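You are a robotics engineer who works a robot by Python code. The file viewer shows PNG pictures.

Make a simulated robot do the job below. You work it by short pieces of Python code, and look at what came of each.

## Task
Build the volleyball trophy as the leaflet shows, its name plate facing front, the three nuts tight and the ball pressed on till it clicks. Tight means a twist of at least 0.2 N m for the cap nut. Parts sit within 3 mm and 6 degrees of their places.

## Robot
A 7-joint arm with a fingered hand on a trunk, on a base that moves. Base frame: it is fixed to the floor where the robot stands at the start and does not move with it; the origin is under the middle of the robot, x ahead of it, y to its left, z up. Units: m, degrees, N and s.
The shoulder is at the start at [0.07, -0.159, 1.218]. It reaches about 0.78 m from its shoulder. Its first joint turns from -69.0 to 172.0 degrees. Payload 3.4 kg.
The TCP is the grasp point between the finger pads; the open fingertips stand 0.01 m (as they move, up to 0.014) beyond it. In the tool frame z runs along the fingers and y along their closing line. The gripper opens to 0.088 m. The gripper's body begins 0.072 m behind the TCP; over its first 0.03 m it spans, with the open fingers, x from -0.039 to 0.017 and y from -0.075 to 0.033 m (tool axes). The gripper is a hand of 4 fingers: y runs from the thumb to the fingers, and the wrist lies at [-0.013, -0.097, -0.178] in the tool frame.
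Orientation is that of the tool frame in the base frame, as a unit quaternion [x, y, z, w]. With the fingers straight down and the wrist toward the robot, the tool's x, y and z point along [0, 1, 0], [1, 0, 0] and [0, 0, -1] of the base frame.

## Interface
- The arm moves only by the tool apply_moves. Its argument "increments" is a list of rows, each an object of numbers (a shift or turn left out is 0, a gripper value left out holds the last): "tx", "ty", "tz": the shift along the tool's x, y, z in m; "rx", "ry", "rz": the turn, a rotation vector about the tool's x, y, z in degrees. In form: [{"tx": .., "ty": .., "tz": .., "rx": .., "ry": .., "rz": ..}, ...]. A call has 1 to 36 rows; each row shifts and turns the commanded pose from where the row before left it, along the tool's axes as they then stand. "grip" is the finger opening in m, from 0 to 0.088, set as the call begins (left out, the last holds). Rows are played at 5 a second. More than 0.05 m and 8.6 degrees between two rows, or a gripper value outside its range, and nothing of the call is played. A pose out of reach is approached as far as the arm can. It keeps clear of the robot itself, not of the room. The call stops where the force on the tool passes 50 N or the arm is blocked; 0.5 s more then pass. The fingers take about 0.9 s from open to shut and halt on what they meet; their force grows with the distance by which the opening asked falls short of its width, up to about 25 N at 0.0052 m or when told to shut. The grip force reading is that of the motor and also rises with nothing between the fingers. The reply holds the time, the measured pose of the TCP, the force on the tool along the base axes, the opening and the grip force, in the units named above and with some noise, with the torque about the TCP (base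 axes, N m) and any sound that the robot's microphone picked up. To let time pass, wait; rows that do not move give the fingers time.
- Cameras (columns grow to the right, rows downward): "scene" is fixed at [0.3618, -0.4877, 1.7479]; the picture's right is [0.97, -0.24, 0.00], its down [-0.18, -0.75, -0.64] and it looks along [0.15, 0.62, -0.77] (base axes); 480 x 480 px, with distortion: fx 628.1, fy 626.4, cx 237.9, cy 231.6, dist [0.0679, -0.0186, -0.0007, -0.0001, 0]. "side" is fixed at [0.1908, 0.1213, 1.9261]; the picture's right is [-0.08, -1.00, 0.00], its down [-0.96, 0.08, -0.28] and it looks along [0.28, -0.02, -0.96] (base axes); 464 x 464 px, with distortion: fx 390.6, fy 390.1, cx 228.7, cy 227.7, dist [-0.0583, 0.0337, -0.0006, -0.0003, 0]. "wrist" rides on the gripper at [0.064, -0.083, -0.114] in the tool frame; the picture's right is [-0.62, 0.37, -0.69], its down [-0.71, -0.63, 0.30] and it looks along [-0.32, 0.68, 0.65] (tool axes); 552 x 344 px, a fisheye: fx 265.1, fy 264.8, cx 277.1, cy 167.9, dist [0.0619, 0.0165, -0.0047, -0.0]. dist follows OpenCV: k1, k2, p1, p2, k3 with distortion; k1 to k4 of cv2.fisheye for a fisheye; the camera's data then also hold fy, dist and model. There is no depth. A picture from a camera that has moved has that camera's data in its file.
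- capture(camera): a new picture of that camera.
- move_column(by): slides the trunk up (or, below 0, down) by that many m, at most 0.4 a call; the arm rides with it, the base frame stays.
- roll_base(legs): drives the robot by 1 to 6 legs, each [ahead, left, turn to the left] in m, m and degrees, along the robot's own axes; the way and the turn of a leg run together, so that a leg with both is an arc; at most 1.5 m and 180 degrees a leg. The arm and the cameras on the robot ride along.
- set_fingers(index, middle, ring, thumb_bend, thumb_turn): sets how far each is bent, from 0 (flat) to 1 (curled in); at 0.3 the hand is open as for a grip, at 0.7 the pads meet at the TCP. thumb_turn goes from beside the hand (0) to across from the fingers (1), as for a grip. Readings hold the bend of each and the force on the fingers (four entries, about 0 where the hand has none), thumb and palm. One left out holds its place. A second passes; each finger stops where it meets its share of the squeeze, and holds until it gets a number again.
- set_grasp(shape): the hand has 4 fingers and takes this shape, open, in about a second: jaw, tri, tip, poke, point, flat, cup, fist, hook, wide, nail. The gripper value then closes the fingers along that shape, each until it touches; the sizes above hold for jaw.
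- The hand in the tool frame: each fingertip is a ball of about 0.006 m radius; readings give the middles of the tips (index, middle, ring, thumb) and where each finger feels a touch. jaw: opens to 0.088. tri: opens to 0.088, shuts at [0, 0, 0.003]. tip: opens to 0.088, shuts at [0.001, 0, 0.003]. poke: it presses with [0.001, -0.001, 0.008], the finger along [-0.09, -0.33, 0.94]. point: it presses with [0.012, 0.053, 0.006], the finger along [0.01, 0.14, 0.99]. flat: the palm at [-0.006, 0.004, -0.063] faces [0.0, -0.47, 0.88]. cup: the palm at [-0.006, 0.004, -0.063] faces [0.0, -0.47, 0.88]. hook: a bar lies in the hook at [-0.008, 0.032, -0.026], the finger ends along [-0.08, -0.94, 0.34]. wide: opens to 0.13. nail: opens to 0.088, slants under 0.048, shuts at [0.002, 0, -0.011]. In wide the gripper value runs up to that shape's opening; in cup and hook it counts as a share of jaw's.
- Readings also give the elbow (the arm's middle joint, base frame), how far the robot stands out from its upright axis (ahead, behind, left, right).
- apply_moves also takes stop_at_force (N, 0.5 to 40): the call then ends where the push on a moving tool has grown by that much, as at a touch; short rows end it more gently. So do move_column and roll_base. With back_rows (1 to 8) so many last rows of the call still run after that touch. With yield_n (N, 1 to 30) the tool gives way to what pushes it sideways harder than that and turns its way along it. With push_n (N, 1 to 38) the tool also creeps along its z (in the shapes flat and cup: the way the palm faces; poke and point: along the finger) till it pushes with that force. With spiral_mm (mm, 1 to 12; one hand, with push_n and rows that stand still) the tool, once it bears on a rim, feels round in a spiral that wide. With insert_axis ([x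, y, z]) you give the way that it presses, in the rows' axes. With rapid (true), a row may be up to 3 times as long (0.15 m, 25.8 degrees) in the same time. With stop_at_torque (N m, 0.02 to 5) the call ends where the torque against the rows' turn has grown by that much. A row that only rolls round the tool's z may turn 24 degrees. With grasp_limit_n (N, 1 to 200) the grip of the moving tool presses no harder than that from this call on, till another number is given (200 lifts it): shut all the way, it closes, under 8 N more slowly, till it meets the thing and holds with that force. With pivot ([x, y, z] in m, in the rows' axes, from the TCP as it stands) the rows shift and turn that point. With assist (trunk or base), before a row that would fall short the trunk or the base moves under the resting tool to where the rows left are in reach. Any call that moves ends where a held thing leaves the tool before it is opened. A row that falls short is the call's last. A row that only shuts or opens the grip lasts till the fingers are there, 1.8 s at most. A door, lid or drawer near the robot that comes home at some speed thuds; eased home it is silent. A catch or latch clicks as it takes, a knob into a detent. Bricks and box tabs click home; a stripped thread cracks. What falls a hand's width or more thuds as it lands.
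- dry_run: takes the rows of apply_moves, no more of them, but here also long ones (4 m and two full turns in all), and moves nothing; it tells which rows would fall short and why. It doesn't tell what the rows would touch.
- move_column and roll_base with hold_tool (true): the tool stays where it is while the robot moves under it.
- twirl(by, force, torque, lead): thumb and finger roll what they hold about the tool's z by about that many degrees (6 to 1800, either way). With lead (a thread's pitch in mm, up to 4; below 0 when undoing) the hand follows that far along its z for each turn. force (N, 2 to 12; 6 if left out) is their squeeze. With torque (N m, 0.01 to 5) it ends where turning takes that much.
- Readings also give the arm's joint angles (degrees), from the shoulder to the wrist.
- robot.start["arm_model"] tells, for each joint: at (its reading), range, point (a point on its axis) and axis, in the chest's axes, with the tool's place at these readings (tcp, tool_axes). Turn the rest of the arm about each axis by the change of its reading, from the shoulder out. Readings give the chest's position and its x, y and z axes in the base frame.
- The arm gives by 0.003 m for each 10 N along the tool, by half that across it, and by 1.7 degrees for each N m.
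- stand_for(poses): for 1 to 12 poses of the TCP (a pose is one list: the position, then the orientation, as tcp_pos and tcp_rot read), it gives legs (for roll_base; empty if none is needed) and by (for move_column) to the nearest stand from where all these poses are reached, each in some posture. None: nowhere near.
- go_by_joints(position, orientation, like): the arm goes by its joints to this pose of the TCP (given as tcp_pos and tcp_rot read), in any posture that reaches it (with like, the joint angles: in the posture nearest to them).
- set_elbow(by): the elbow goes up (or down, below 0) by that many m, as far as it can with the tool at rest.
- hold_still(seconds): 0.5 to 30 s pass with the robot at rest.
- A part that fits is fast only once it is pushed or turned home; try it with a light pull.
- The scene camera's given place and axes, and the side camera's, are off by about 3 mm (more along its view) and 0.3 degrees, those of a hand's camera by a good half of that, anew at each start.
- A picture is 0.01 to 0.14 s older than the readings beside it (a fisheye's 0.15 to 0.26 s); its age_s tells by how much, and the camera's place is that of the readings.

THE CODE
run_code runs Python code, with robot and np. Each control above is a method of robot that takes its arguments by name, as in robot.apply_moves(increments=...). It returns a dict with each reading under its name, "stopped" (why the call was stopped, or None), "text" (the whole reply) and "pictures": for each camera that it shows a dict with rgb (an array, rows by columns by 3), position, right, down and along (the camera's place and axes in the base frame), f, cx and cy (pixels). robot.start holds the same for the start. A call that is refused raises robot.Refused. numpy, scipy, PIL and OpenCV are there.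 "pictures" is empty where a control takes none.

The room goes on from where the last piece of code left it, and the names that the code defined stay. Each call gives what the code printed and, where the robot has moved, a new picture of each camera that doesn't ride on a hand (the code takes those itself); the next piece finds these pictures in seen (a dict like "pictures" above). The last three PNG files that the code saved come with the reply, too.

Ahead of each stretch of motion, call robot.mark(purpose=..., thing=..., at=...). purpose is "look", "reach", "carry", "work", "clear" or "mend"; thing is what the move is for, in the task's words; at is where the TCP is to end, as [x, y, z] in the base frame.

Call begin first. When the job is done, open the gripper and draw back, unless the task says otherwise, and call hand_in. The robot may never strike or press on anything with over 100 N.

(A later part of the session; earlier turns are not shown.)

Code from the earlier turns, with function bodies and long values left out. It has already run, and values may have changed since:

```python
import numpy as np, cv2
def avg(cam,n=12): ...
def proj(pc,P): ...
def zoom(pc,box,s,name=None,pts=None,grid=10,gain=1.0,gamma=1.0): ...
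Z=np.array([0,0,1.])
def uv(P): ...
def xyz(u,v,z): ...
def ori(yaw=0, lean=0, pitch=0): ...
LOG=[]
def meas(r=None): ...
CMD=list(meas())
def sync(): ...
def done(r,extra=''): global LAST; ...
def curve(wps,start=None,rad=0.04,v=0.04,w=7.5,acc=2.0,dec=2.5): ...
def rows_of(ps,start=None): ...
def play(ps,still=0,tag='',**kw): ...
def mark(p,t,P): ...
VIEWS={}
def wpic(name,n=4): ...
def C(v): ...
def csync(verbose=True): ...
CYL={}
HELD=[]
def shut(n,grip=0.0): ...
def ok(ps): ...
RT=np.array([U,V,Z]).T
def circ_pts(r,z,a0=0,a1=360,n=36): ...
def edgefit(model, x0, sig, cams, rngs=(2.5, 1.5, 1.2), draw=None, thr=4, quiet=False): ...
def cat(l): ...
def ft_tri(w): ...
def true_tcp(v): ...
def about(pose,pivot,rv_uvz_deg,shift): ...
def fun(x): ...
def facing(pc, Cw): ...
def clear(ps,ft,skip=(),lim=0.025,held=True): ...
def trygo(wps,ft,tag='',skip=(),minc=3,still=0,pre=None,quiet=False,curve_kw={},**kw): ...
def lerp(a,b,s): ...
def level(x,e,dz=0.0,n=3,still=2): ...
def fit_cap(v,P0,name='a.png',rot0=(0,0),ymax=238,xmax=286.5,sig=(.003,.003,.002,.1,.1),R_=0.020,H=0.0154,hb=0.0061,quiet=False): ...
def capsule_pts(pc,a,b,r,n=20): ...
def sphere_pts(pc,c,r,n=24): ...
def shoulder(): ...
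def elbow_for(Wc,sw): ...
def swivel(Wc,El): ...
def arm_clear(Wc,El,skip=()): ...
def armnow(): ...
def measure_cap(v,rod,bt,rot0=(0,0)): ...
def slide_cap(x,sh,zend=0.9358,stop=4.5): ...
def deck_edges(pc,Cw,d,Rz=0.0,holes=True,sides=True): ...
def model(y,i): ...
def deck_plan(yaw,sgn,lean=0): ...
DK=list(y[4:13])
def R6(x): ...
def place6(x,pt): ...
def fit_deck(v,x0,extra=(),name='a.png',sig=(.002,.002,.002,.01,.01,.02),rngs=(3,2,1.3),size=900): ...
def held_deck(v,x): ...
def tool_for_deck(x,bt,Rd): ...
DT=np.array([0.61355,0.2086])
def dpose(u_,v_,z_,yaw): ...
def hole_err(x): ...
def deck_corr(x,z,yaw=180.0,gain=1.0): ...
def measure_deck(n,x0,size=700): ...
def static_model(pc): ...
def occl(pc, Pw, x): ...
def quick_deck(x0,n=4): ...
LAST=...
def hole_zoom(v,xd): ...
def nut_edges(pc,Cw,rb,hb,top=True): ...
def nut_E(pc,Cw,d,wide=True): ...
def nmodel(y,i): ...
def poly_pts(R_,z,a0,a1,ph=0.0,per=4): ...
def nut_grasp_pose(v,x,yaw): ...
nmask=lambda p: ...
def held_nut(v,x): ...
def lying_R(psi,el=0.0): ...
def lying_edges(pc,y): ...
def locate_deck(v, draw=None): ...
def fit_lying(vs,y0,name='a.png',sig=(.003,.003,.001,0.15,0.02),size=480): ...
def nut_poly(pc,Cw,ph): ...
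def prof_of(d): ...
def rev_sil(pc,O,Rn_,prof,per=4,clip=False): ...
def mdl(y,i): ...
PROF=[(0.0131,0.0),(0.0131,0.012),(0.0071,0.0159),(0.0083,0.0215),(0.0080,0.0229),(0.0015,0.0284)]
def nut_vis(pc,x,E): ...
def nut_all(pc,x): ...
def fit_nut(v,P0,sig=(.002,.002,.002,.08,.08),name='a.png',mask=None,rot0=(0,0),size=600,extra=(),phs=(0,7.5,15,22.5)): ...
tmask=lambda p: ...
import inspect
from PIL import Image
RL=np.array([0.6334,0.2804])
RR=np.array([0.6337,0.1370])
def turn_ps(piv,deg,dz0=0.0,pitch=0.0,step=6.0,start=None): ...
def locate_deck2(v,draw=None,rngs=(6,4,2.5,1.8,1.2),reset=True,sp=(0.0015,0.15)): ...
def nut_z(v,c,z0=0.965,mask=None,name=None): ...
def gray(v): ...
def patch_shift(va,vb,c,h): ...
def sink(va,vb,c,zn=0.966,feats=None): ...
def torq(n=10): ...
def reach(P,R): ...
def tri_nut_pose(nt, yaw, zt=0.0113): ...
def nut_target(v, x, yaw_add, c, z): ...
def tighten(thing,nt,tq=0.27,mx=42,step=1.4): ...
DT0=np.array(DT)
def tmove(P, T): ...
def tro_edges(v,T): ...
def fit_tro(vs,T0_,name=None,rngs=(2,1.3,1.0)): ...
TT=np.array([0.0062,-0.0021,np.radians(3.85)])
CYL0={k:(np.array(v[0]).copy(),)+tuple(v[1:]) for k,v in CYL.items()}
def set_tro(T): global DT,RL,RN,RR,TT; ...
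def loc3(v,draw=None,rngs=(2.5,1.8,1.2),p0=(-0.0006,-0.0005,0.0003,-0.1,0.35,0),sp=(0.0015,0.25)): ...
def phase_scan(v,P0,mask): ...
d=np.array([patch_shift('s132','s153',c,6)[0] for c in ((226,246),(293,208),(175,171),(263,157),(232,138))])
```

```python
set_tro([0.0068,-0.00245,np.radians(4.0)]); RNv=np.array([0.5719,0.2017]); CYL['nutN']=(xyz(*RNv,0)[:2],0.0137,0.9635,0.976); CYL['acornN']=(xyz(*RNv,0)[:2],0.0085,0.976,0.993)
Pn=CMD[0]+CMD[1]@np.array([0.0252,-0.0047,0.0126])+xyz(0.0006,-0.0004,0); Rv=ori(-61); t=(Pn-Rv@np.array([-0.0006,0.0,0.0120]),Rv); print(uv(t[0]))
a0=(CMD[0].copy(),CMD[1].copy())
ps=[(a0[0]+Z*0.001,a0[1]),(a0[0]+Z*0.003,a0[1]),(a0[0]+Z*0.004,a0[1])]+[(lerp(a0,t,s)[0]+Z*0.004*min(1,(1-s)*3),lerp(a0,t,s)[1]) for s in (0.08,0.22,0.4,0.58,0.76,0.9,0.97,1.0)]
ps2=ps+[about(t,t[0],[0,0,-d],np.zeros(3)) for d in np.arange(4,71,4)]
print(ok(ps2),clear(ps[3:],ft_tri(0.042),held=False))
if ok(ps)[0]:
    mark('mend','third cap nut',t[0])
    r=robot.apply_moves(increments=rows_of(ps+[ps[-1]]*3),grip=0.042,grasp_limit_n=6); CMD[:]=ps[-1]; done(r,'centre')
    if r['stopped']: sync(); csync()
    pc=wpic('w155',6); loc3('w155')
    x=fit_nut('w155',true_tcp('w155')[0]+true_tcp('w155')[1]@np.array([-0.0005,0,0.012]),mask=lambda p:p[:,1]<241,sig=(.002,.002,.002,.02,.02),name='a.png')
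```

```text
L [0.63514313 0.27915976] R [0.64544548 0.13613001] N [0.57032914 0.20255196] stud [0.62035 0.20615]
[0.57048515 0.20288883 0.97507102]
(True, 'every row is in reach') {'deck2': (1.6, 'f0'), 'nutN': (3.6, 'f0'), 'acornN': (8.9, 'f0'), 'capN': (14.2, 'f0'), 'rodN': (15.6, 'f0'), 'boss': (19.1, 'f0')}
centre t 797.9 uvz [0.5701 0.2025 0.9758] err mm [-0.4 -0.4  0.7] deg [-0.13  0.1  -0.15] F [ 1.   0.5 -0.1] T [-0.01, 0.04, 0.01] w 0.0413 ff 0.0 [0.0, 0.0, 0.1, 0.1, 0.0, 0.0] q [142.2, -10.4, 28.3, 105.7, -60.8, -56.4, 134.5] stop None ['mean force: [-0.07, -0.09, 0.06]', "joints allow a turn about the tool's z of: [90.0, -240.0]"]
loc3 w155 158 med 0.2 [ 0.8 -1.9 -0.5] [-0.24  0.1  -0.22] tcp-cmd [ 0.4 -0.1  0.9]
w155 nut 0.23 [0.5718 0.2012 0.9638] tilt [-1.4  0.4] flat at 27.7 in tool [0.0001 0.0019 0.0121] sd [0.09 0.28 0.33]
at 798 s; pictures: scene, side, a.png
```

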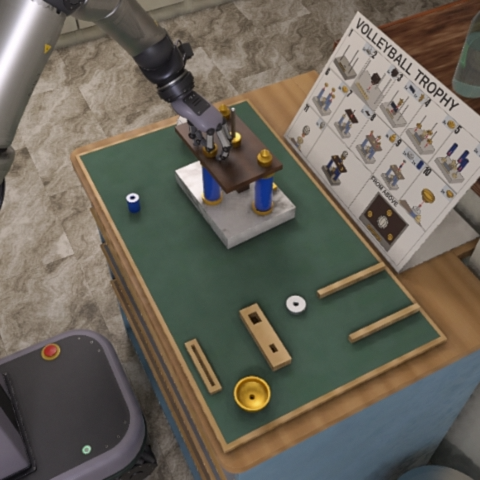

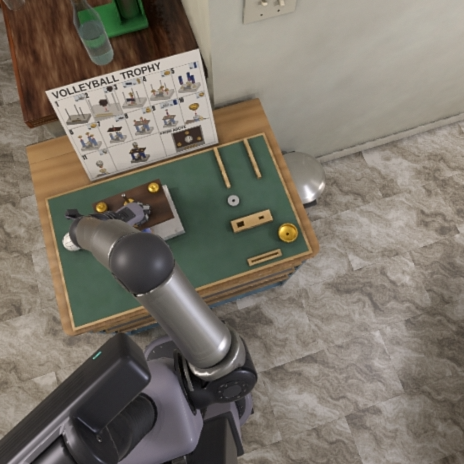

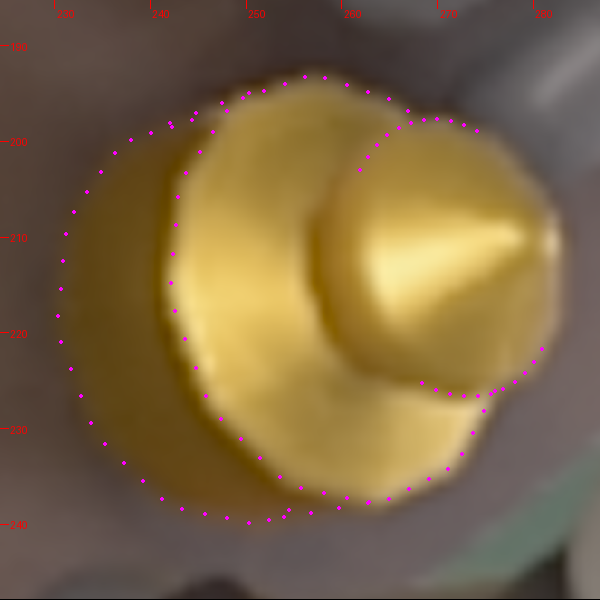

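```python
def tighten2(thing,shift,grip,lim,target=0.27,mx=63):
    mark('work',thing,CMD[0])
    a0=(CMD[0]+CMD[1]@np.array(shift),CMD[1].copy())
    g=ok([a0]+[about(a0,a0[0],[0,0,-d],np.zeros(3)) for d in np.arange(3,mx+.1,3)]); print(g)
    if not g[0]: return
    log=[]
    def mv(ps,**kw):
        r=robot.apply_moves(increments=rows_of(ps),**kw); CMD[:]=ps[-1]; log.append(r); return r
    r=mv([a0]*6,grip=grip,grasp_limit_n=lim); d=0; hi=0; off=np.zeros(3); why='range'
    while d<mx:
        F=np.array(r['contact_force']); T=r['ft_torque'][2]
        if r['stopped'] or np.hypot(*F[:2])>7 or abs(F[2])>7 or r['gripper_width']<grip+0.0012: why='guard'; break
        hi=hi+1 if T>=target else 0
        if hi>=2 or T>=target+0.05: why='tight'; break
        xt=CMD[1][:,0]; off+=xt*np.clip(-(F@xt)*0.00008,-0.0004,0.0004)
        st_=1.5 if T<target-0.04 else 1.0
        ps=[about(a0,a0[0],[0,0,-(d+st_*i)],off) for i in (1,2,3)]; d+=3*st_
        r=mv(ps)
    if r['stopped']: CMD[:]=meas(r)
    robot.mark(purpose='clear',thing=thing,at=[round(float(v),4) for v in CMD[0]])
    r2=mv([(CMD[0].copy(),CMD[1])]*4,grip=0.042)
    for r in log[:-1]:
        P,R=meas(r); print(r['time'],np.round(uv(P),4),'Ftool',np.round(R.T@np.array(r['contact_force']),1),'Tz',r['ft_torque'][2],'w',r['gripper_width'],r['finger forces'],[f[0] for f in r['fingertips']],r['stopped'])
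    LOG.extend(log[:-1]); done(r2,'open'); print(why,d,np.round(uv(off)*1000,1))
tighten2('third cap nut',(0.0004,0.0012,0.0002),0.0095,17)
pc=wpic('w156',6); loc3('w156')
x=fit_nut('w156',xyz(*RNv,0.9635),mask=lambda p:p[:,1]<241,sig=(.002,.002,.002,.02,.02),name='a.png')
```

```text
(True, 'every row is in reach')
799.7 [0.5715 0.2022 0.9744] Ftool [ 2.1 -0.7 -0.4] Tz 0.02 w 0.0182 [5.9, 6.8, 0.0, 0.0, 12.5, 0.1] [0.0082, -0.0077, -0.0205, -0.0003] None
800.7 [0.5718 0.2022 0.9743] Ftool [ 2.7 -0.8  0.1] Tz 0.06 w 0.017 [8.4, 9.4, 0.0, 0.1, 16.9, 0.1] [0.0082, -0.0071, -0.0208, -0.001] None
801.7 [0.572  0.2023 0.9744] Ftool [3.3 1.  0.7] Tz 0.14 w 0.0164 [9.0, 10.0, 0.0, 0.0, 16.0, 0.0] [0.0082, -0.0071, -0.0208, -0.0023] None
802.8 [0.5714 0.2023 0.9742] Ftool [ 3.  -2.  -0.4] Tz 0.16 w 0.0165 [12.1, 9.2, 0.1, 0.0, 16.7, 0.0] [0.0082, -0.0071, -0.0208, -0.0025] None
803.7 [0.572  0.2022 0.9741] Ftool [ 3.2 -1.9  0.3] Tz 0.2 w 0.0165 [13.8, 9.3, 0.0, 0.0, 17.5, 0.1] [0.0082, -0.0071, -0.0208, -0.0009] None
804.7 [0.572  0.2023 0.9741] Ftool [ 2.9 -0.8 -0.6] Tz 0.26 w 0.0165 [14.4, 10.3, 0.0, 0.0, 17.1, 0.1] [0.0082, -0.0071, -0.0208, -0.0002] None
805.6 [0.5717 0.2022 0.9741] Ftool [ 5.2 -1.9  0.6] Tz 0.28 w 0.0166 [14.5, 10.0, 0.0, 0.0, 17.8, 0.0] [0.0082, -0.0071, -0.0208, 0.0012] None
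806.7 [0.5718 0.2021 0.974 ] Ftool [ 3.7 -1.9 -0.4] Tz 0.29 w 0.0168 [13.8, 9.6, 0.1, 0.1, 17.4, 0.0] [0.0082, -0.0071, -0.0208, 0.0012] None
open t 809.5 uvz [0.5716 0.2027 0.9755] err mm [1.9 1.1 0.6] deg [-0.37 -0.19  0.93] F [-0.8 -0.4 -0.1] T [-0.01, 0.0, -0.02] w 0.0416 ff 0.1 [0.1, 0.0, 0.1, 0.1, 0.0, 0.1] q [135.9, -12.9, 26.5, 92.4, -45.0, -71.0, 144.2] stop None ['mean force: [0.33, 0.62, 0.04]', "joints allow a turn about the tool's z of: [70.0, -270.0]"]
tight 28.5 [-1.7 -0.4  0. ]
loc3 w156 87 med 0.34 [-1.3  2.7  0.2] [ 1.27  0.27 -0.1 ] tcp-cmd [ 1.3 -1.3 -1.8]
w156 nut 0.21 [0.5702 0.2007 0.9616] tilt [-1.4  0.4] flat at 18.4 in tool [-0.0008 -0.0006  0.0115] sd [0.18 0.24 0.32]
at 809 s; pictures: scene, side, a.png
```

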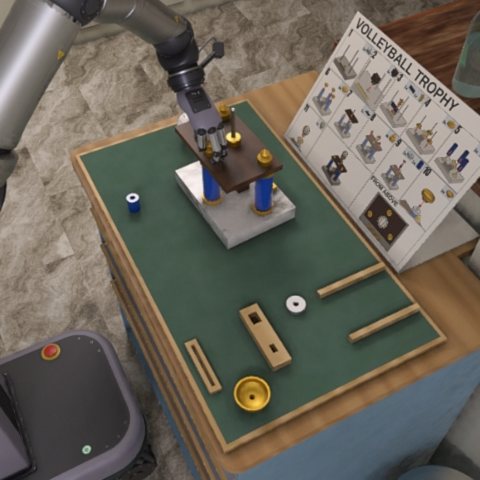

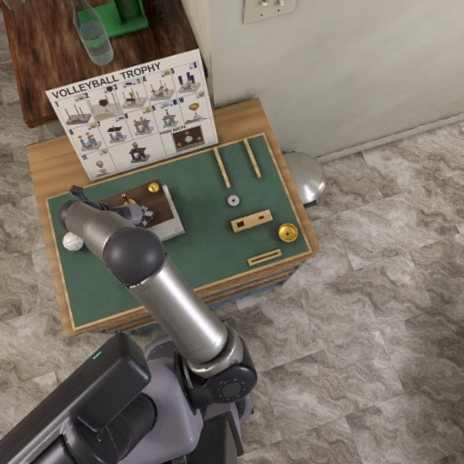

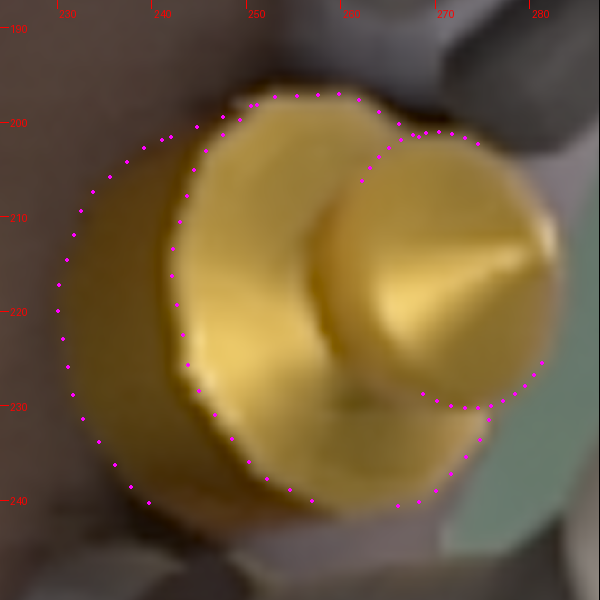

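```python
print(PROF)
ims=[]
for v in ('w111','w98','w133','w114'):
    p=proj(C(v),xyz(0.4324,0.2742,0.826)[None])[0]; print(v,p); ims.append(zoom(C(v),(p[0]-26,p[1]-26,p[0]+26,p[1]+26),7,gamma=0.6,grid=10))
im=Image.new('RGB',(364*4,364))
for i,m in enumerate(ims): im.paste(m,(364*i,0))
im.save('a.png')
```

```text
[(0.0131, 0.0), (0.0131, 0.012), (0.0071, 0.0159), (0.0083, 0.0215), (0.008, 0.0229), (0.0015, 0.0284)]
w111 [361.73258331 311.75506842]
w98 [ 29.44215342 206.21791158]
w133 [339.43929562 273.23801489]
w114 [365.62153435 355.83996377]
at 809 s; pictures: a.png
```

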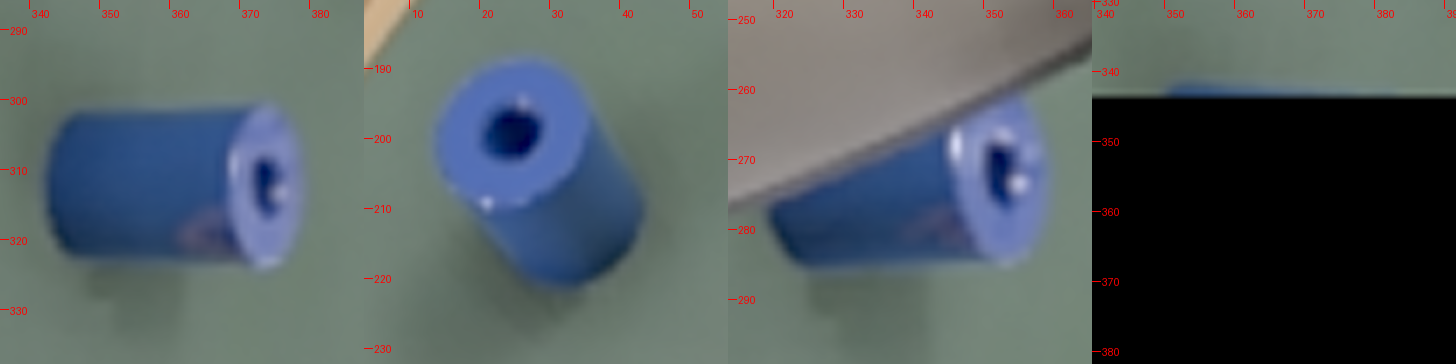

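```python
def cyl_edges(pc,O,Rn_,R_,H,rb=None,n=40):
    az=np.degrees(np.arctan2(*(Rn_.T@(pc['position']-O))[1::-1]))
    L=[circ_pts(R_,H,0,360,n),circ_pts(R_,0,az-75,az+75,n//2),rev_sil(pc,O,Rn_,[((R_,0),(R_,H))],8)]
    if rb: L.append(circ_pts(rb,H,0,360,16))
    return cat(L)
cams=[C('w111'),C('w98')]
def m(x,i):
    O=xyz(x[0],x[1],0.8095); E=cyl_edges(cams[i],xyz(0.4324,0.2742,0.8095),RT,x[2],x[3],x[4]); return E[0]@RT.T+O+xyz(x[5],x[6],0)*(i==1),E[1]@RT.T
xs,sd=edgefit(m,[0.4324,0.2742,0.012,0.031,0.0042,0,0],[.003,.003,.002,.003,.002,.002,.002],cams,rngs=(3,2,1.3,1.0),draw=('a.png',500)); print(np.round(xs,4))
# stud: radius, top, from close views (each view with its own small offset)
for v in ('w154','w149','w142','w138','w115'):
    pc=C(v); c0=DT if v=='w154' else (DT0 if v=='w115' else DT0+[0.0062,-0.0021])
    def ms(x,i):
        O=xyz(x[0],x[1],0); E=cat([rev_sil(pc,xyz(*c0,0),RT,[((x[2],0.985),(x[2],1.033))],16),circ_pts(x[4],0.9775,0,360,36)]); return E[0]@RT.T+O,E[1]@RT.T
    x,sd=edgefit(ms,[c0[0],c0[1],0.0034,0,0.0137],[.002,.002,.001,1e-5,.001],[pc],rngs=(4,2.5,1.5,1.0),quiet=True,draw=('b.png',700) if v=='w149' else None); print(v,np.round((x[:2]-c0)*1000,2),np.round(x[[2,4]]*1000,2))
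```

```text
edgefit n [91, 91] med px 0.18 sd [0.1  0.2  0.06 0.13 0.15 0.16 0.24]
[ 4.315e-01  2.750e-01  1.190e-02  3.130e-02  4.500e-03 -5.000e-04
 -1.000e-04]
w154 [-0.84  0.31] [ 3.41 13.84]
w149 [0.99 0.14] [ 3.82 13.67]
w142 [-0.58  0.15] [ 3.97 13.93]
w138 [0.63 0.42] [ 4.05 13.78]
w115 [0.12 0.81] [ 3.88 13.85]
at 809 s; pictures: a.png, b.png
```

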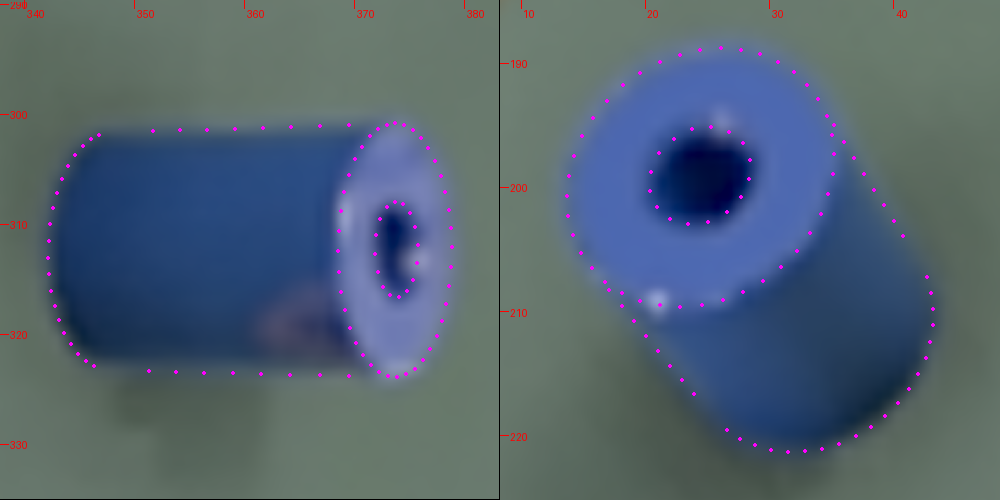

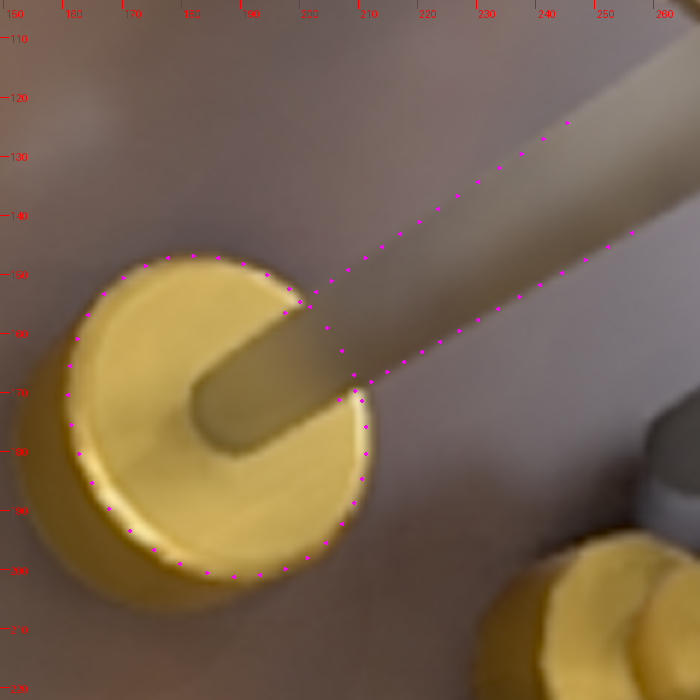

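```python
exec(inspect.getsource(deck_edges).replace('0.00295','0.00395')); DK[5]=0.0138
CYL0['stud']=(CYL0['stud'][0],0.004)+CYL0['stud'][2:]; set_tro(TT)
SP=np.array([0.4313,0.275]); CYL['spacer']=(xyz(*SP,0)[:2],0.012,0.81,0.841)
P0=CMD[0].copy(); best=None
for yw in (0,10,20,-10):
    wps=[(P0+Z*0.035+xyz(-0.004,0,0),CMD[1]),(xyz(0.50,0.235,1.0),ori(-50)),(xyz(SP[0]+0.008,SP[1],0.92),ori(yw-6)),(xyz(*SP,0.868),ori(yw))]
    ps=curve(wps,rad=0.035,v=0.035,w=8.3); g=ok(ps+[(xyz(*SP,0.85),ori(yw)),(xyz(*SP,0.835),ori(yw))]); print(yw,len(ps),g,clear(ps,ft_tri(0.042),held=False))
    if g[0] and best is None: best=wps
mark('reach','blue spacer',xyz(*SP,0.835))
r=trygo(best,ft_tri(0.042),'to spacer',still=3,minc=2,curve_kw=dict(rad=0.035,v=0.035,w=8.3))
def fit_cyl(v,P0,R_,H,rb=None,mask=None,sig=(.003,.003,.002,.05,.05),rot0=(0,0),name='a.png',rngs=(4,2.5,1.5,1.0),size=650,edges=None):
    pc=C(v); x=np.r_[uv(P0),rot0,0]; x0=x.copy()
    for rg in (rngs,(1.5,1.0)):
        E=(edges or cyl_edges)(pc,xyz(*x[:3]),R6(x),R_,H,rb)
        if mask is not None: kp=mask(proj(pc,place6(x,E)[0])); E=(E[0][kp],E[1][kp])
        x,sd=edgefit(lambda x,i:place6(x,E),x,list(sig)+[1e-5],[pc],rngs=rg,draw=(name,size) if name else None,quiet=True)
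    pose=true_tcp(v); print(v,'cyl',np.round(x[:3],4),'tilt',np.round(np.degrees(x[3:5]),1),'in tool',np.round(pose[1].T@(xyz(*x[:3])-pose[0]),4),'sd',np.round(sd[:3]*1000,2),np.round(np.degrees(sd[3:5]),2)); return x
pc=wpic('w157',6); x=fit_cyl('w157',xyz(*SP,0.8095),0.0119,0.0313,0.0045,sig=(.003,.003,.001,.005,.005))
```

```text
L [0.63514313 0.27915976] R [0.64544548 0.13613001] N [0.57032914 0.20255196] stud [0.62035 0.20615]
0 15 (True, 'every row is in reach') {'nutN': (8.2, 'f0'), 'acornN': (8.8, 'f0'), 'deck2': (9.4, 'f0'), 'rodN': (17.8, 'thumb'), 'capN': (21.8, 'thumb'), 'spacer': (22.1, 'f0')}
10 16 (True, 'every row is in reach') {'nutN': (8.2, 'f0'), 'acornN': (8.8, 'f0'), 'deck2': (9.6, 'f0'), 'rodN': (17.9, 'thumb'), 'capN': (21.9, 'thumb'), 'spacer': (22.1, 'f0')}
20 17 (True, 'every row is in reach') {'nutN': (8.2, 'f0'), 'acornN': (8.8, 'f0'), 'deck2': (9.7, 'f0'), 'rodN': (17.9, 'thumb'), 'spacer': (22.1, 'f0'), 'capN': (22.1, 'thumb')}
-10 14 (True, 'every row is in reach') {'nutN': (8.1, 'thumb'), 'acornN': (8.9, 'f0'), 'deck2': (9.3, 'f0'), 'rodN': (17.8, 'thumb'), 'capN': (21.6, 'thumb'), 'spacer': (22.1, 'f0')}
to spacer 15 (True, 'every row is in reach') {'nutN': (8.2, 'f0'), 'acornN': (8.8, 'f0'), 'deck2': (9.4, 'f0'), 'rodN': (17.8, 'thumb'), 'capN': (21.8, 'thumb'), 'spacer': (22.1, 'f0')}
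to spacer t 813.1 uvz [0.4315 0.275  0.8672] err mm [ 0.2 -0.  -0.8] deg [-0.12  0.34 -0.43] F [-0.5  0.3 -0.2] T [0.01, -0.02, -0.03] w 0.0416 ff 0.2 [0.1, 0.1, 0.0, 0.0, 0.0, 0.0] q [122.3, -4.8, 40.5, 136.4, -132.4, -62.5, 154.4] stop None ['mean force: [0.17, -0.21, -0.08]', "joints allow a turn about the tool's z of: [50.0, -30.0]"]
w157 cyl [0.4324 0.2751 0.8098] tilt [-0.4 -0.2] in tool [0.     0.0021 0.0575] sd [0.19 0.15 0.37] [0.19 0.2 ]
at 813 s; pictures: scene, side, a.png
```

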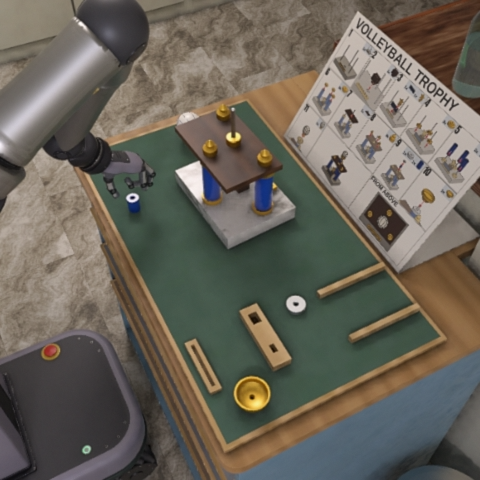

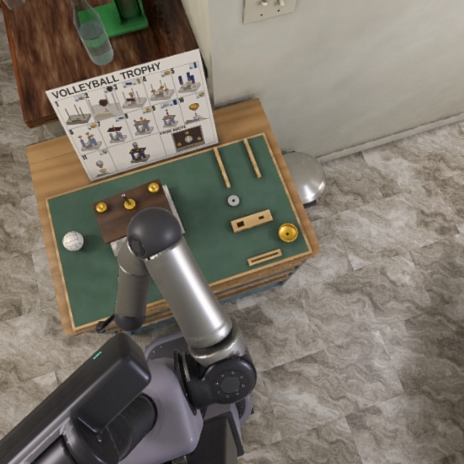

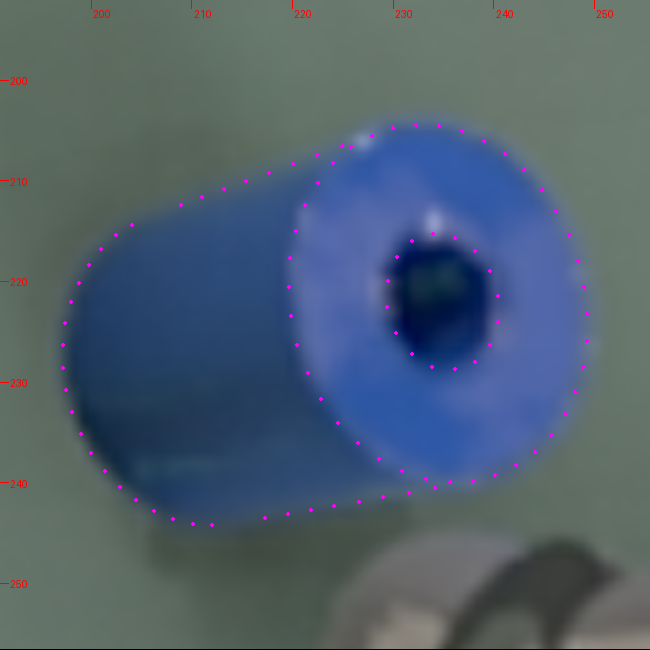

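```python
t=(CMD[0]+CMD[1]@np.array([-0.0001,0.0021,0.0355]),CMD[1]); a0=(CMD[0].copy(),CMD[1].copy())
ps=[(lerp(a0,t,s)[0]*[0,0,1]+lerp(a0,t,min(1,s*1.8))[0]*[1,1,0],a0[1]) for s in (0.1,0.28,0.5,0.72,0.88,0.97,1.0)]; print(ok(ps))
r=play(ps,still=2,tag='down',grip=0.037,stop_at_force=3.5)
pc=wpic('w158',4); x=fit_cyl('w158',true_tcp('w158')[0]+true_tcp('w158')[1]@np.array([0,0,0.022]),0.0119,0.0313,0.0045,sig=(.003,.003,.002,.005,.005),mask=lambda p:p[:,1]<238,name=None)
nt=true_tcp('w158')[1].T@(xyz(*x[:3])-true_tcp('w158')[0])
if not r['stopped'] and abs(nt[0])<0.0016 and abs(nt[1])<0.003:
    r=shut(6); CYL.pop('spacer',None); P0=CMD[0].copy()
    mark('carry','blue spacer',xyz(*DT,1.0))
    r=play([(P0+Z*z,CMD[1]) for z in (0.002,0.006,0.013,0.022)],tag='lift',still=3); print(r['fingertips'])
    pc=wpic('w159',6); x=fit_cyl('w159',true_tcp('w159')[0]+true_tcp('w159')[1]@nt,0.0119,0.0313,0.0045,mask=lambda p:p[:,1]<229)
```

```text
(True, 'every row is in reach')
down t 815.4 uvz [0.4328 0.2756 0.8331] err mm [-0.6  0.7  0.6] deg [-0.02 -0.16  0.15] F [-0.  -0.1  0.5] T [-0.03, -0.02, -0.02] w 0.0366 ff 0.0 [0.0, 0.0, 0.0, 0.0, 0.0, 0.0] q [113.1, -5.1, 37.7, 132.2, -138.3, -66.7, 154.6] stop None ['mean force: [0.01, 0.25, 0.15]', "joints allow a turn about the tool's z of: [60.0, -30.0]"]
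w158 cyl [0.4326 0.2735 0.8088] tilt [-0.5 -0.4] in tool [-0.0011  0.0004  0.0228] sd [0.2  0.15 0.28] [0.19 0.21]
shut t 816.8 uvz [0.4328 0.2756 0.8332] err mm [-0.6  0.7  0.7] deg [-0.02 -0.16  0.15] F [ 0.2 -0.1  0.7] T [0.0, -0.02, 0.04] w 0.0195 ff 5.5 [2.4, 1.7, 0.1, 0.0, 4.1, 0.0] q [113.1, -5.1, 37.7, 132.2, -138.3, -66.7, 154.6] stop None ['mean force: [0.16, -0.08, 0.26]', 'touch: [[0.0063, 0.009, 0.0036], [-0.0047, 0.0095, 0.0028], -, [0.0019, -0.0134, 0.0018]]', "joints allow a turn about the tool's z of: [60.0, -30.0]"]
[[0.0069, 0.0132, 0.0032], [-0.007, 0.0123, 0.0027], [-0.0217, -0.0061, -0.0476], [0.0005, -0.0173, 0.0019]]
lift t 818.4 uvz [0.4316 0.2745 0.8553] err mm [-1.8 -0.4  0.8] deg [-0.02 -0.16  0.15] F [-0.  -0.1  0.4] T [0.01, 0.01, 0.01] w 0.0165 ff 6.5 [3.0, 2.3, 0.0, 0.0, 5.4, 0.0] q [117.3, -3.2, 40.1, 134.9, -135.2, -66.0, 152.7] stop None ['mean force: [-0.07, 0.15, -0.21]', 'touch: [[0.0068, 0.009, 0.0047], [-0.0049, 0.0085, 0.0027], -, [0.0004, -0.0124, 0.0017]]', "joints allow a turn about the tool's z of: [50.0, -30.0]"]
[[0.0072, 0.0128, 0.0038], [-0.007, 0.0114, 0.0026], [-0.0214, -0.0043, -0.0548], [0.0015, -0.0168, 0.0024]]
w159 cyl [0.4316 0.2737 0.8318] tilt [-1.2 -0. ] in tool [-0.001  -0.0002  0.0237] sd [0.39 0.21 0.46] [0.23 0.44]
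at 818 s; pictures: scene, side, a.png
```

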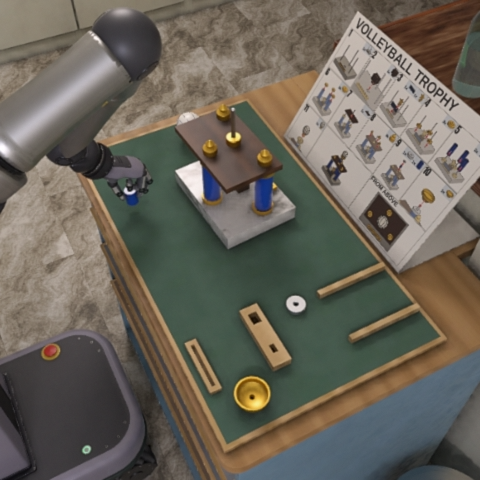

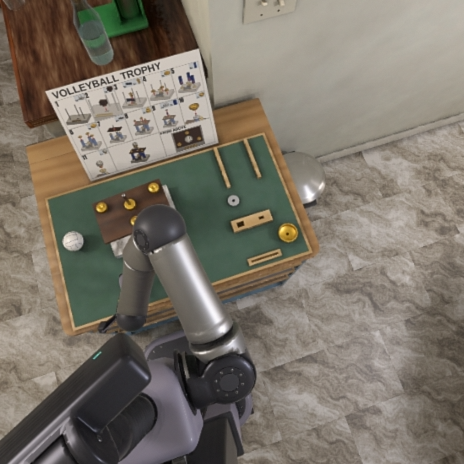

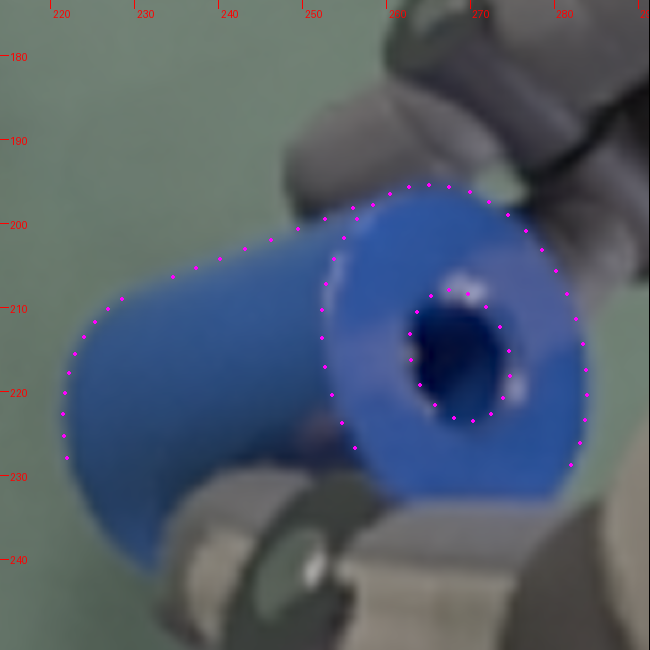

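```python
def held_cyl(v,x,R_):
    Pt,Rt_=true_tcp(v); bt=Rt_.T@(xyz(*x[:3])-Pt)
    HELD[:]=[(bt+Rt_.T@np.array([(R_-0.003)*np.cos(t_),(R_-0.003)*np.sin(t_),0.003]),0.003) for t_ in np.linspace(0,6.28,14)]+[(bt+Rt_.T@np.array([0,0,0.003]),0.003)]; return bt
bt=held_cyl('w159',x,0.012); PR,Rr=nut_target('w159',x,0,DT,1.0395+0.007)
best=None
for ya in (0,-10,10,-20):
    PR,Rr=nut_target('w159',x,ya,DT,1.0395+0.007)
    wps=[(P0+Z*0.08+xyz(0.01,0,0),CMD[1]),(xyz(0.49,0.25,1.05),lerp(CMD,(PR,Rr),0.6)[1]),(PR+xyz(-0.03,0.005,0.035),Rr),(PR+Z*0.02,Rr),(PR,Rr)]
    ps=curve(wps,rad=0.04,v=0.03,dec=3.5); g=ok(ps+[(PR-Z*0.035,Rr),(PR-Z*0.07,Rr)]); print(ya,len(ps),g,clear(ps,ft_tri(0.024)))
    if g[0]: best=wps; break
r=trygo(best,ft_tri(0.024),'to stud',still=3,curve_kw=dict(rad=0.04,v=0.03,dec=3.5)); print(r['fingertips'])
pc=wpic('w160',8); loc3('w160',draw='b.png')
x=fit_cyl('w160',true_tcp('w160')[0]+true_tcp('w160')[1]@bt,0.0119,0.0313,0.0045,mask=lambda p:p[:,1]<229)
```

```text
0 16 (True, 'every row is in reach') {'stud': (7.0, 'held')}
to stud 16 (True, 'every row is in reach') {'stud': (7.0, 'held')}
to stud t 822.3 uvz [0.62   0.206  1.0699] err mm [-0.5 -0.7 -0.3] deg [-0.09 -0.09 -0.17] F [-0.2 -0.5 -0.6] T [0.01, -0.01, 0.01] w 0.0172 ff 6.1 [3.6, 1.7, 0.0, 0.1, 5.3, 0.0] q [142.3, 26.7, 42.7, 110.3, -90.0, -47.1, 78.4] stop None ['mean force: [0.19, -0.07, 0.29]', 'touch: [[0.007, 0.0102, 0.0037], [-0.0053, 0.0089, 0.0027], -, [0.0025, -0.0121, 0.002]]', "joints allow a turn about the tool's z of: [140.0, -160.0]"]
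[[0.0083, 0.013, 0.003], [-0.0072, 0.0121, 0.0032], [-0.0214, -0.0043, -0.0548], [0.0006, -0.0169, 0.0016]]
loc3 w160 200 med 0.19 [ 2.1 -0.6  1.5] [-0.25 -0.22  0.19] tcp-cmd [ 0.6 -1.8  0.5]
w160 cyl [0.6206 0.2058 1.0483] tilt [ 1.3 -0.9] in tool [ 0.0004 -0.0006  0.0225] sd [0.36 0.19 0.43] [0.3  0.43]
at 822 s; pictures: scene, side, b.png, a.png
```

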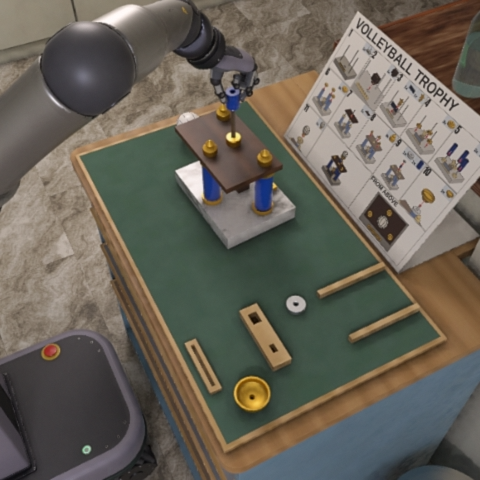

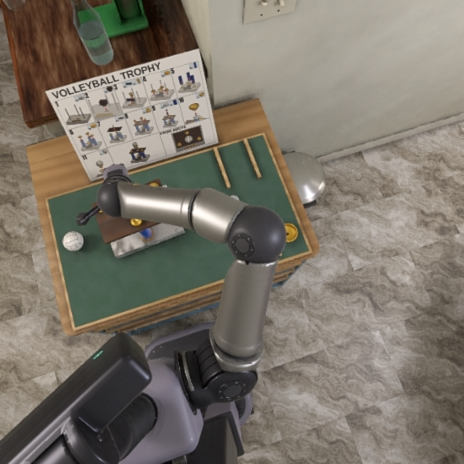

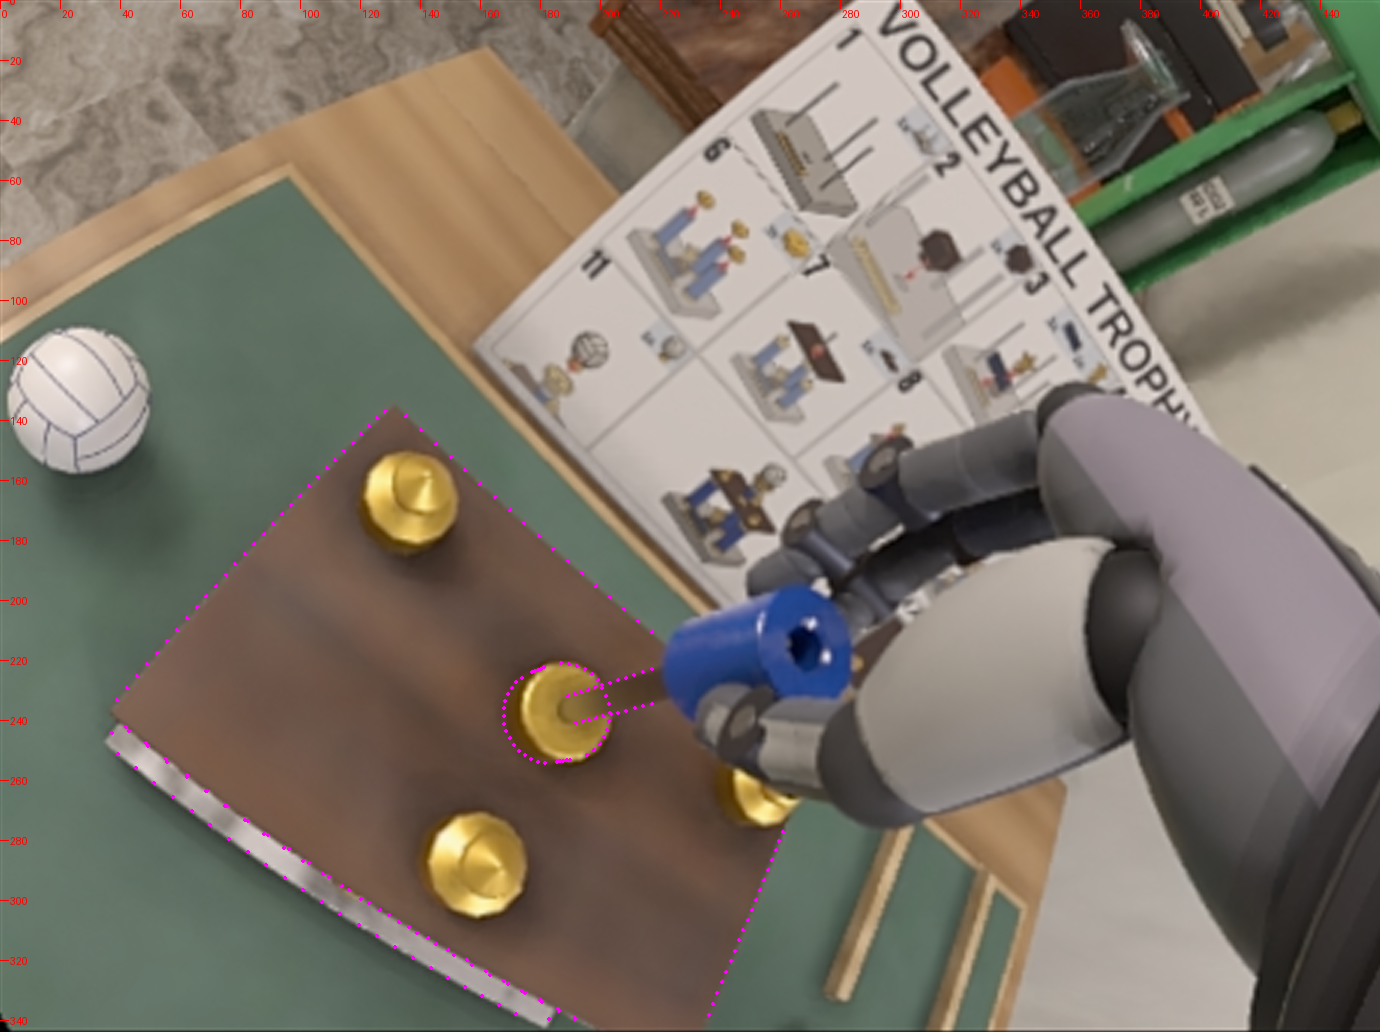

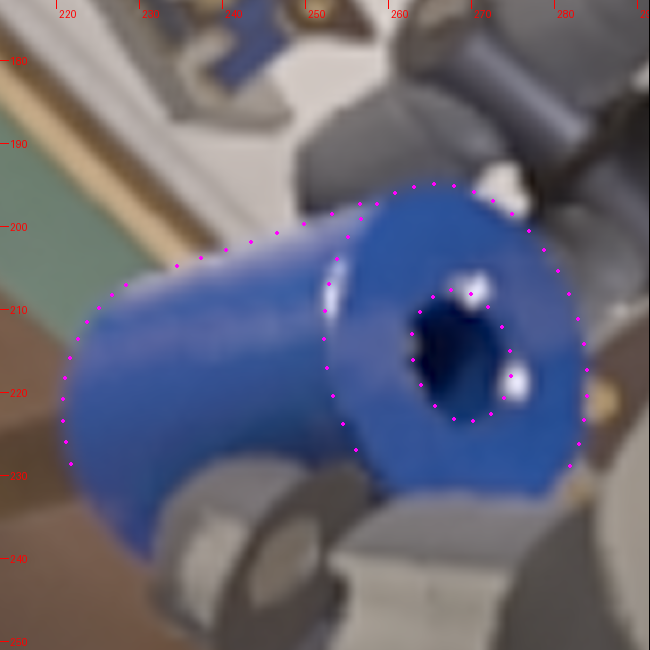

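```python
def fit_stud(v,z0=0.985,z1=1.033,mask=None,boss=True,name=None,sig=(.002,.002)):
    pc=C(v); L=[rev_sil(pc,xyz(*DT,0),RT,[((0.00395,z0),(0.00395,z1))],20,)]
    if boss: L.append(circ_pts(0.0138,0.9775,0,360,36))
    E=cat(L); p=proj(pc,E[0]@RT.T+xyz(*DT,0))
    if mask is not None: kp=mask(p); E=(E[0][kp],E[1][kp])
    x,sd=edgefit(lambda x,i:(E[0]@RT.T+xyz(x[0],x[1],0),E[1]@RT.T),DT,sig,[pc],rngs=(2.5,1.5,1.0),quiet=True,draw=(name,600) if name else None); print(v,'stud',np.round(x,4),np.round((x-DT)*1000,2),np.round(sd*1000,2)); return x
xs=fit_stud('w160',z1=1.04,mask=lambda p:p[:,0]<219,name='a.png')
VIEWS['s160']=avg('scene',16); pc=C('s160')
xs2=fit_stud('s160',z1=1.038)
E=cat([circ_pts(0.0119,0,facing(pc,xyz(*x[:3]))-75,facing(pc,xyz(*x[:3]))+75,20),rev_sil(pc,xyz(*x[:3]),R6(x),[((0.0119,0),(0.0119,0.010))],6)])
x2,sd=edgefit(lambda y,i:place6(y,E),x,[.002,.002,.0005,1e-4,1e-4,1e-5],[pc],rngs=(2,1.3,1.0),draw=('b.png',600)); print(np.round(x2[:3],4))
print('wrist off',np.round((x[:2]-xs)*1000,2),'scene off',np.round((x2[:2]-xs2)*1000,2),'scene right',uv(pc['right'])[:2])
```

```text
w160 stud [0.6205 0.206 ] [ 0.16 -0.11] [0.09 0.07]
s160 stud [0.6185 0.2055] [-1.86 -0.65] [0.16 0.26]
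edgefit n [30] med px 0.21 sd [0.37 0.59 0.49 0.1  0.1  0.01]
[0.6194 0.2061 1.0483]
wrist off [ 0.07 -0.29] scene off [0.93 0.63] scene right [ 0.8887654 -0.4583623]
at 822 s; pictures: a.png, b.png
```

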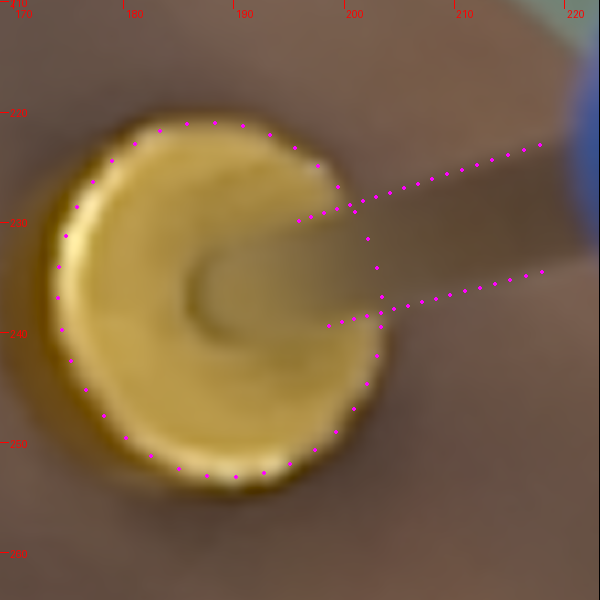

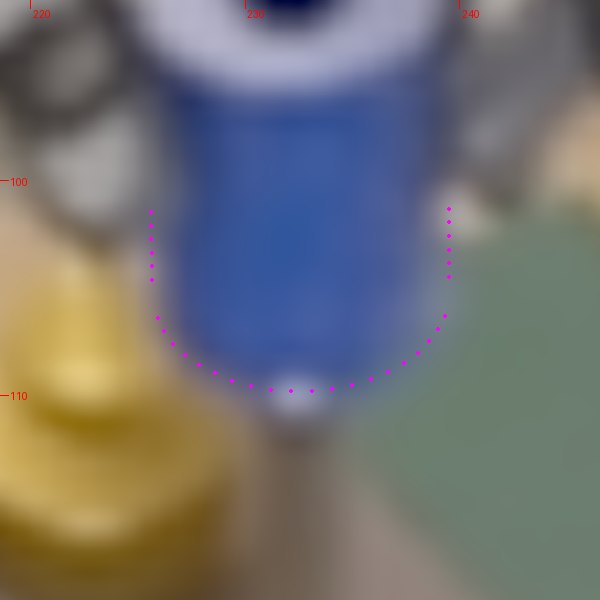

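```python
a0=(CMD[0].copy(),CMD[1].copy()); t=about(a0,xyz(*x[:3]),[-0.6,0.5,0],xyz(-0.0002,0.0002,0))
zs=np.r_[2,4.5,6.5,8,9.3,10.6,12,14,17,21,25.5,30,34.5,39,43.5,48,52.5,57,61,64,66.5,68.3,69.6,70.6,71.4]
ps=[(t[0]-Z*z/1000,t[1]) for z in zs]; print(ok(ps),clear(ps,ft_tri(0.024),held=False))
r=play(ps,tag='slide',stop_at_force=3.5)
if r['stopped']: csync()
r=done(robot.hold_still(seconds=0.5),'hold')
pc=wpic('w161',6); loc3('w161')
x=fit_cyl('w161',true_tcp('w161')[0]+true_tcp('w161')[1]@np.array([0,-0.0004,0.0228]),0.0119,0.0313,0.0045,mask=lambda p:p[:,1]<229)
```

```text
(True, 'every row is in reach') {'stud': (8.1, 'thumb'), 'boss': (12.4, 'f0'), 'acornN': (15.1, 'thumb'), 'nutN': (19.5, 'thumb')}
slide t 827.8 uvz [0.6212 0.2076 0.9995] err mm [0.7 0.5 0.7] deg [-0.26 -0.17 -0.08] F [ 1.9 -2.5  1.7] T [-0.04, -0.03, 0.02] w 0.0164 ff 5.9 [4.0, 3.5, 0.0, 0.1, 5.1, 0.0] q [135.1, 22.9, 38.6, 111.8, -103.0, -42.6, 91.0] stop None ['touch: [[0.0076, 0.0089, 0.0035], [-0.0043, 0.0091, 0.0071], -, [0.0009, -0.0117, 0.0016]]', "joints allow a turn about the tool's z of: [150.0, -30.0]"]
hold t 828.3 uvz [0.6212 0.2076 0.9995] err mm [0.7 0.5 0.7] deg [-0.26 -0.17 -0.08] F [ 1.7 -1.9  1.3] T [0.0, -0.04, 0.0] w 0.0164 ff 6.3 [4.0, 3.4, 0.0, 0.0, 5.1, 0.1] q [135.0, 22.9, 38.6, 111.8, -103.0, -42.5, 91.1] stop None ['mean force: [2.17, -2.03, 1.93]', 'touch: [[0.0072, 0.0094, 0.0031], [-0.0038, 0.0091, 0.0068], -, [0.0014, -0.0118, 0.0017]]']
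loc3 w161 138 med 0.2 [ 3.2 -1.3  0.4] [-0.28 -0.31  0.13] tcp-cmd [ 0.7 -0.9  1.4]
w161 cyl [0.6199 0.2069 0.9788] tilt [-0.4  0.7] in tool [ 0.0005 -0.0011  0.0214] sd [0.41 0.21 0.51] [0.26 0.42]
at 828 s; pictures: scene, side, a.png
```

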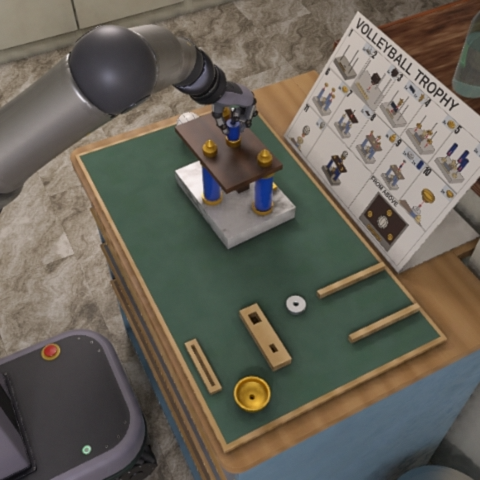

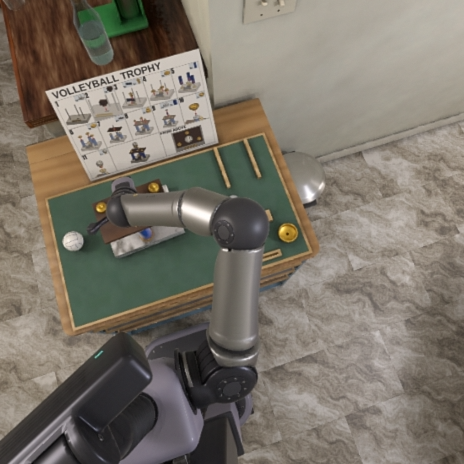

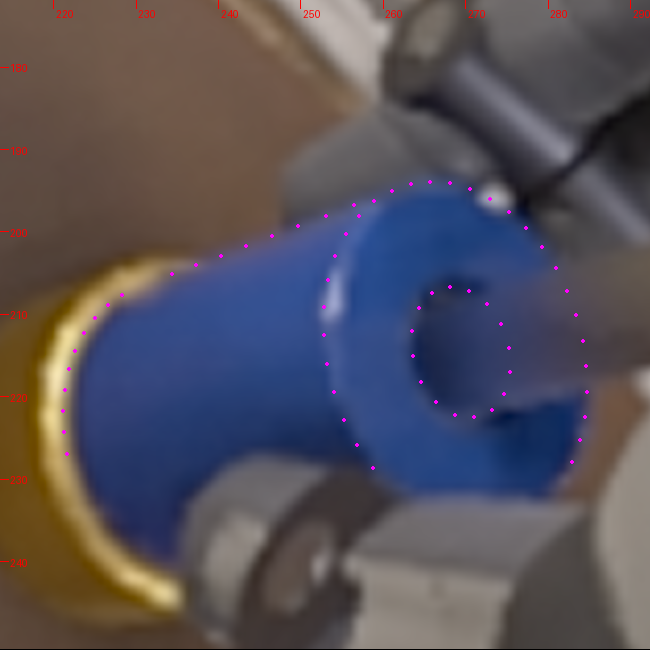

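```python
ims=[]
for v,P in (('w130',xyz(0.599,-0.0715,0.815)),('w132',xyz(0.599,-0.0715,0.815)),('w123',xyz(0.599,-0.0715,0.815)),('w132',xyz(0.4494,-0.1888,0.822)),('w154',xyz(0.4494,-0.1888,0.822)),('w136',xyz(0.4494,-0.1888,0.822)),('s160',xyz(0.599,-0.0715,0.815)),('s160',xyz(0.4494,-0.1888,0.822))):
    p=proj(C(v),P[None])[0]; ims.append(zoom(C(v),(p[0]-23,p[1]-23,p[0]+23,p[1]+23),8,gamma=0.8,grid=10))
im=Image.new('RGB',(368*4,368*2))
for i,m in enumerate(ims): im.paste(m,(368*(i%4),368*(i//4)))
im.save('a.png')
cams=[C('w130'),C('w123'),C('s160')]
def m(x,i):
    O=xyz(x[0],x[1],0.8095); E=cyl_edges(cams[i],xyz(0.599,-0.0715,0.8095),RT,x[2],x[3],x[4]); return E[0]@RT.T+O+(xyz(x[3+2*i],x[4+2*i],0) if i else 0),E[1]@RT.T
xw,sd=edgefit(m,[0.599,-0.0715,0.0165,0.008,0.0045,0,0,0,0],[.003,.003,.002,.003,.002,.003,.003,.003,.003],cams,rngs=(4,3,2,1.3,1.0),draw=('b.png',480)); print(np.round(xw,4))
```

```text
edgefit n [92, 92, 92] med px 0.1 sd [0.1  0.12 0.05 0.18 0.13 0.15 0.17 0.17 0.21]
[ 5.933e-01 -7.480e-02  1.730e-02  2.000e-04  4.700e-03 -7.000e-04
 -6.500e-03  9.700e-03  7.900e-03]
at 828 s; pictures: a.png, b.png
```

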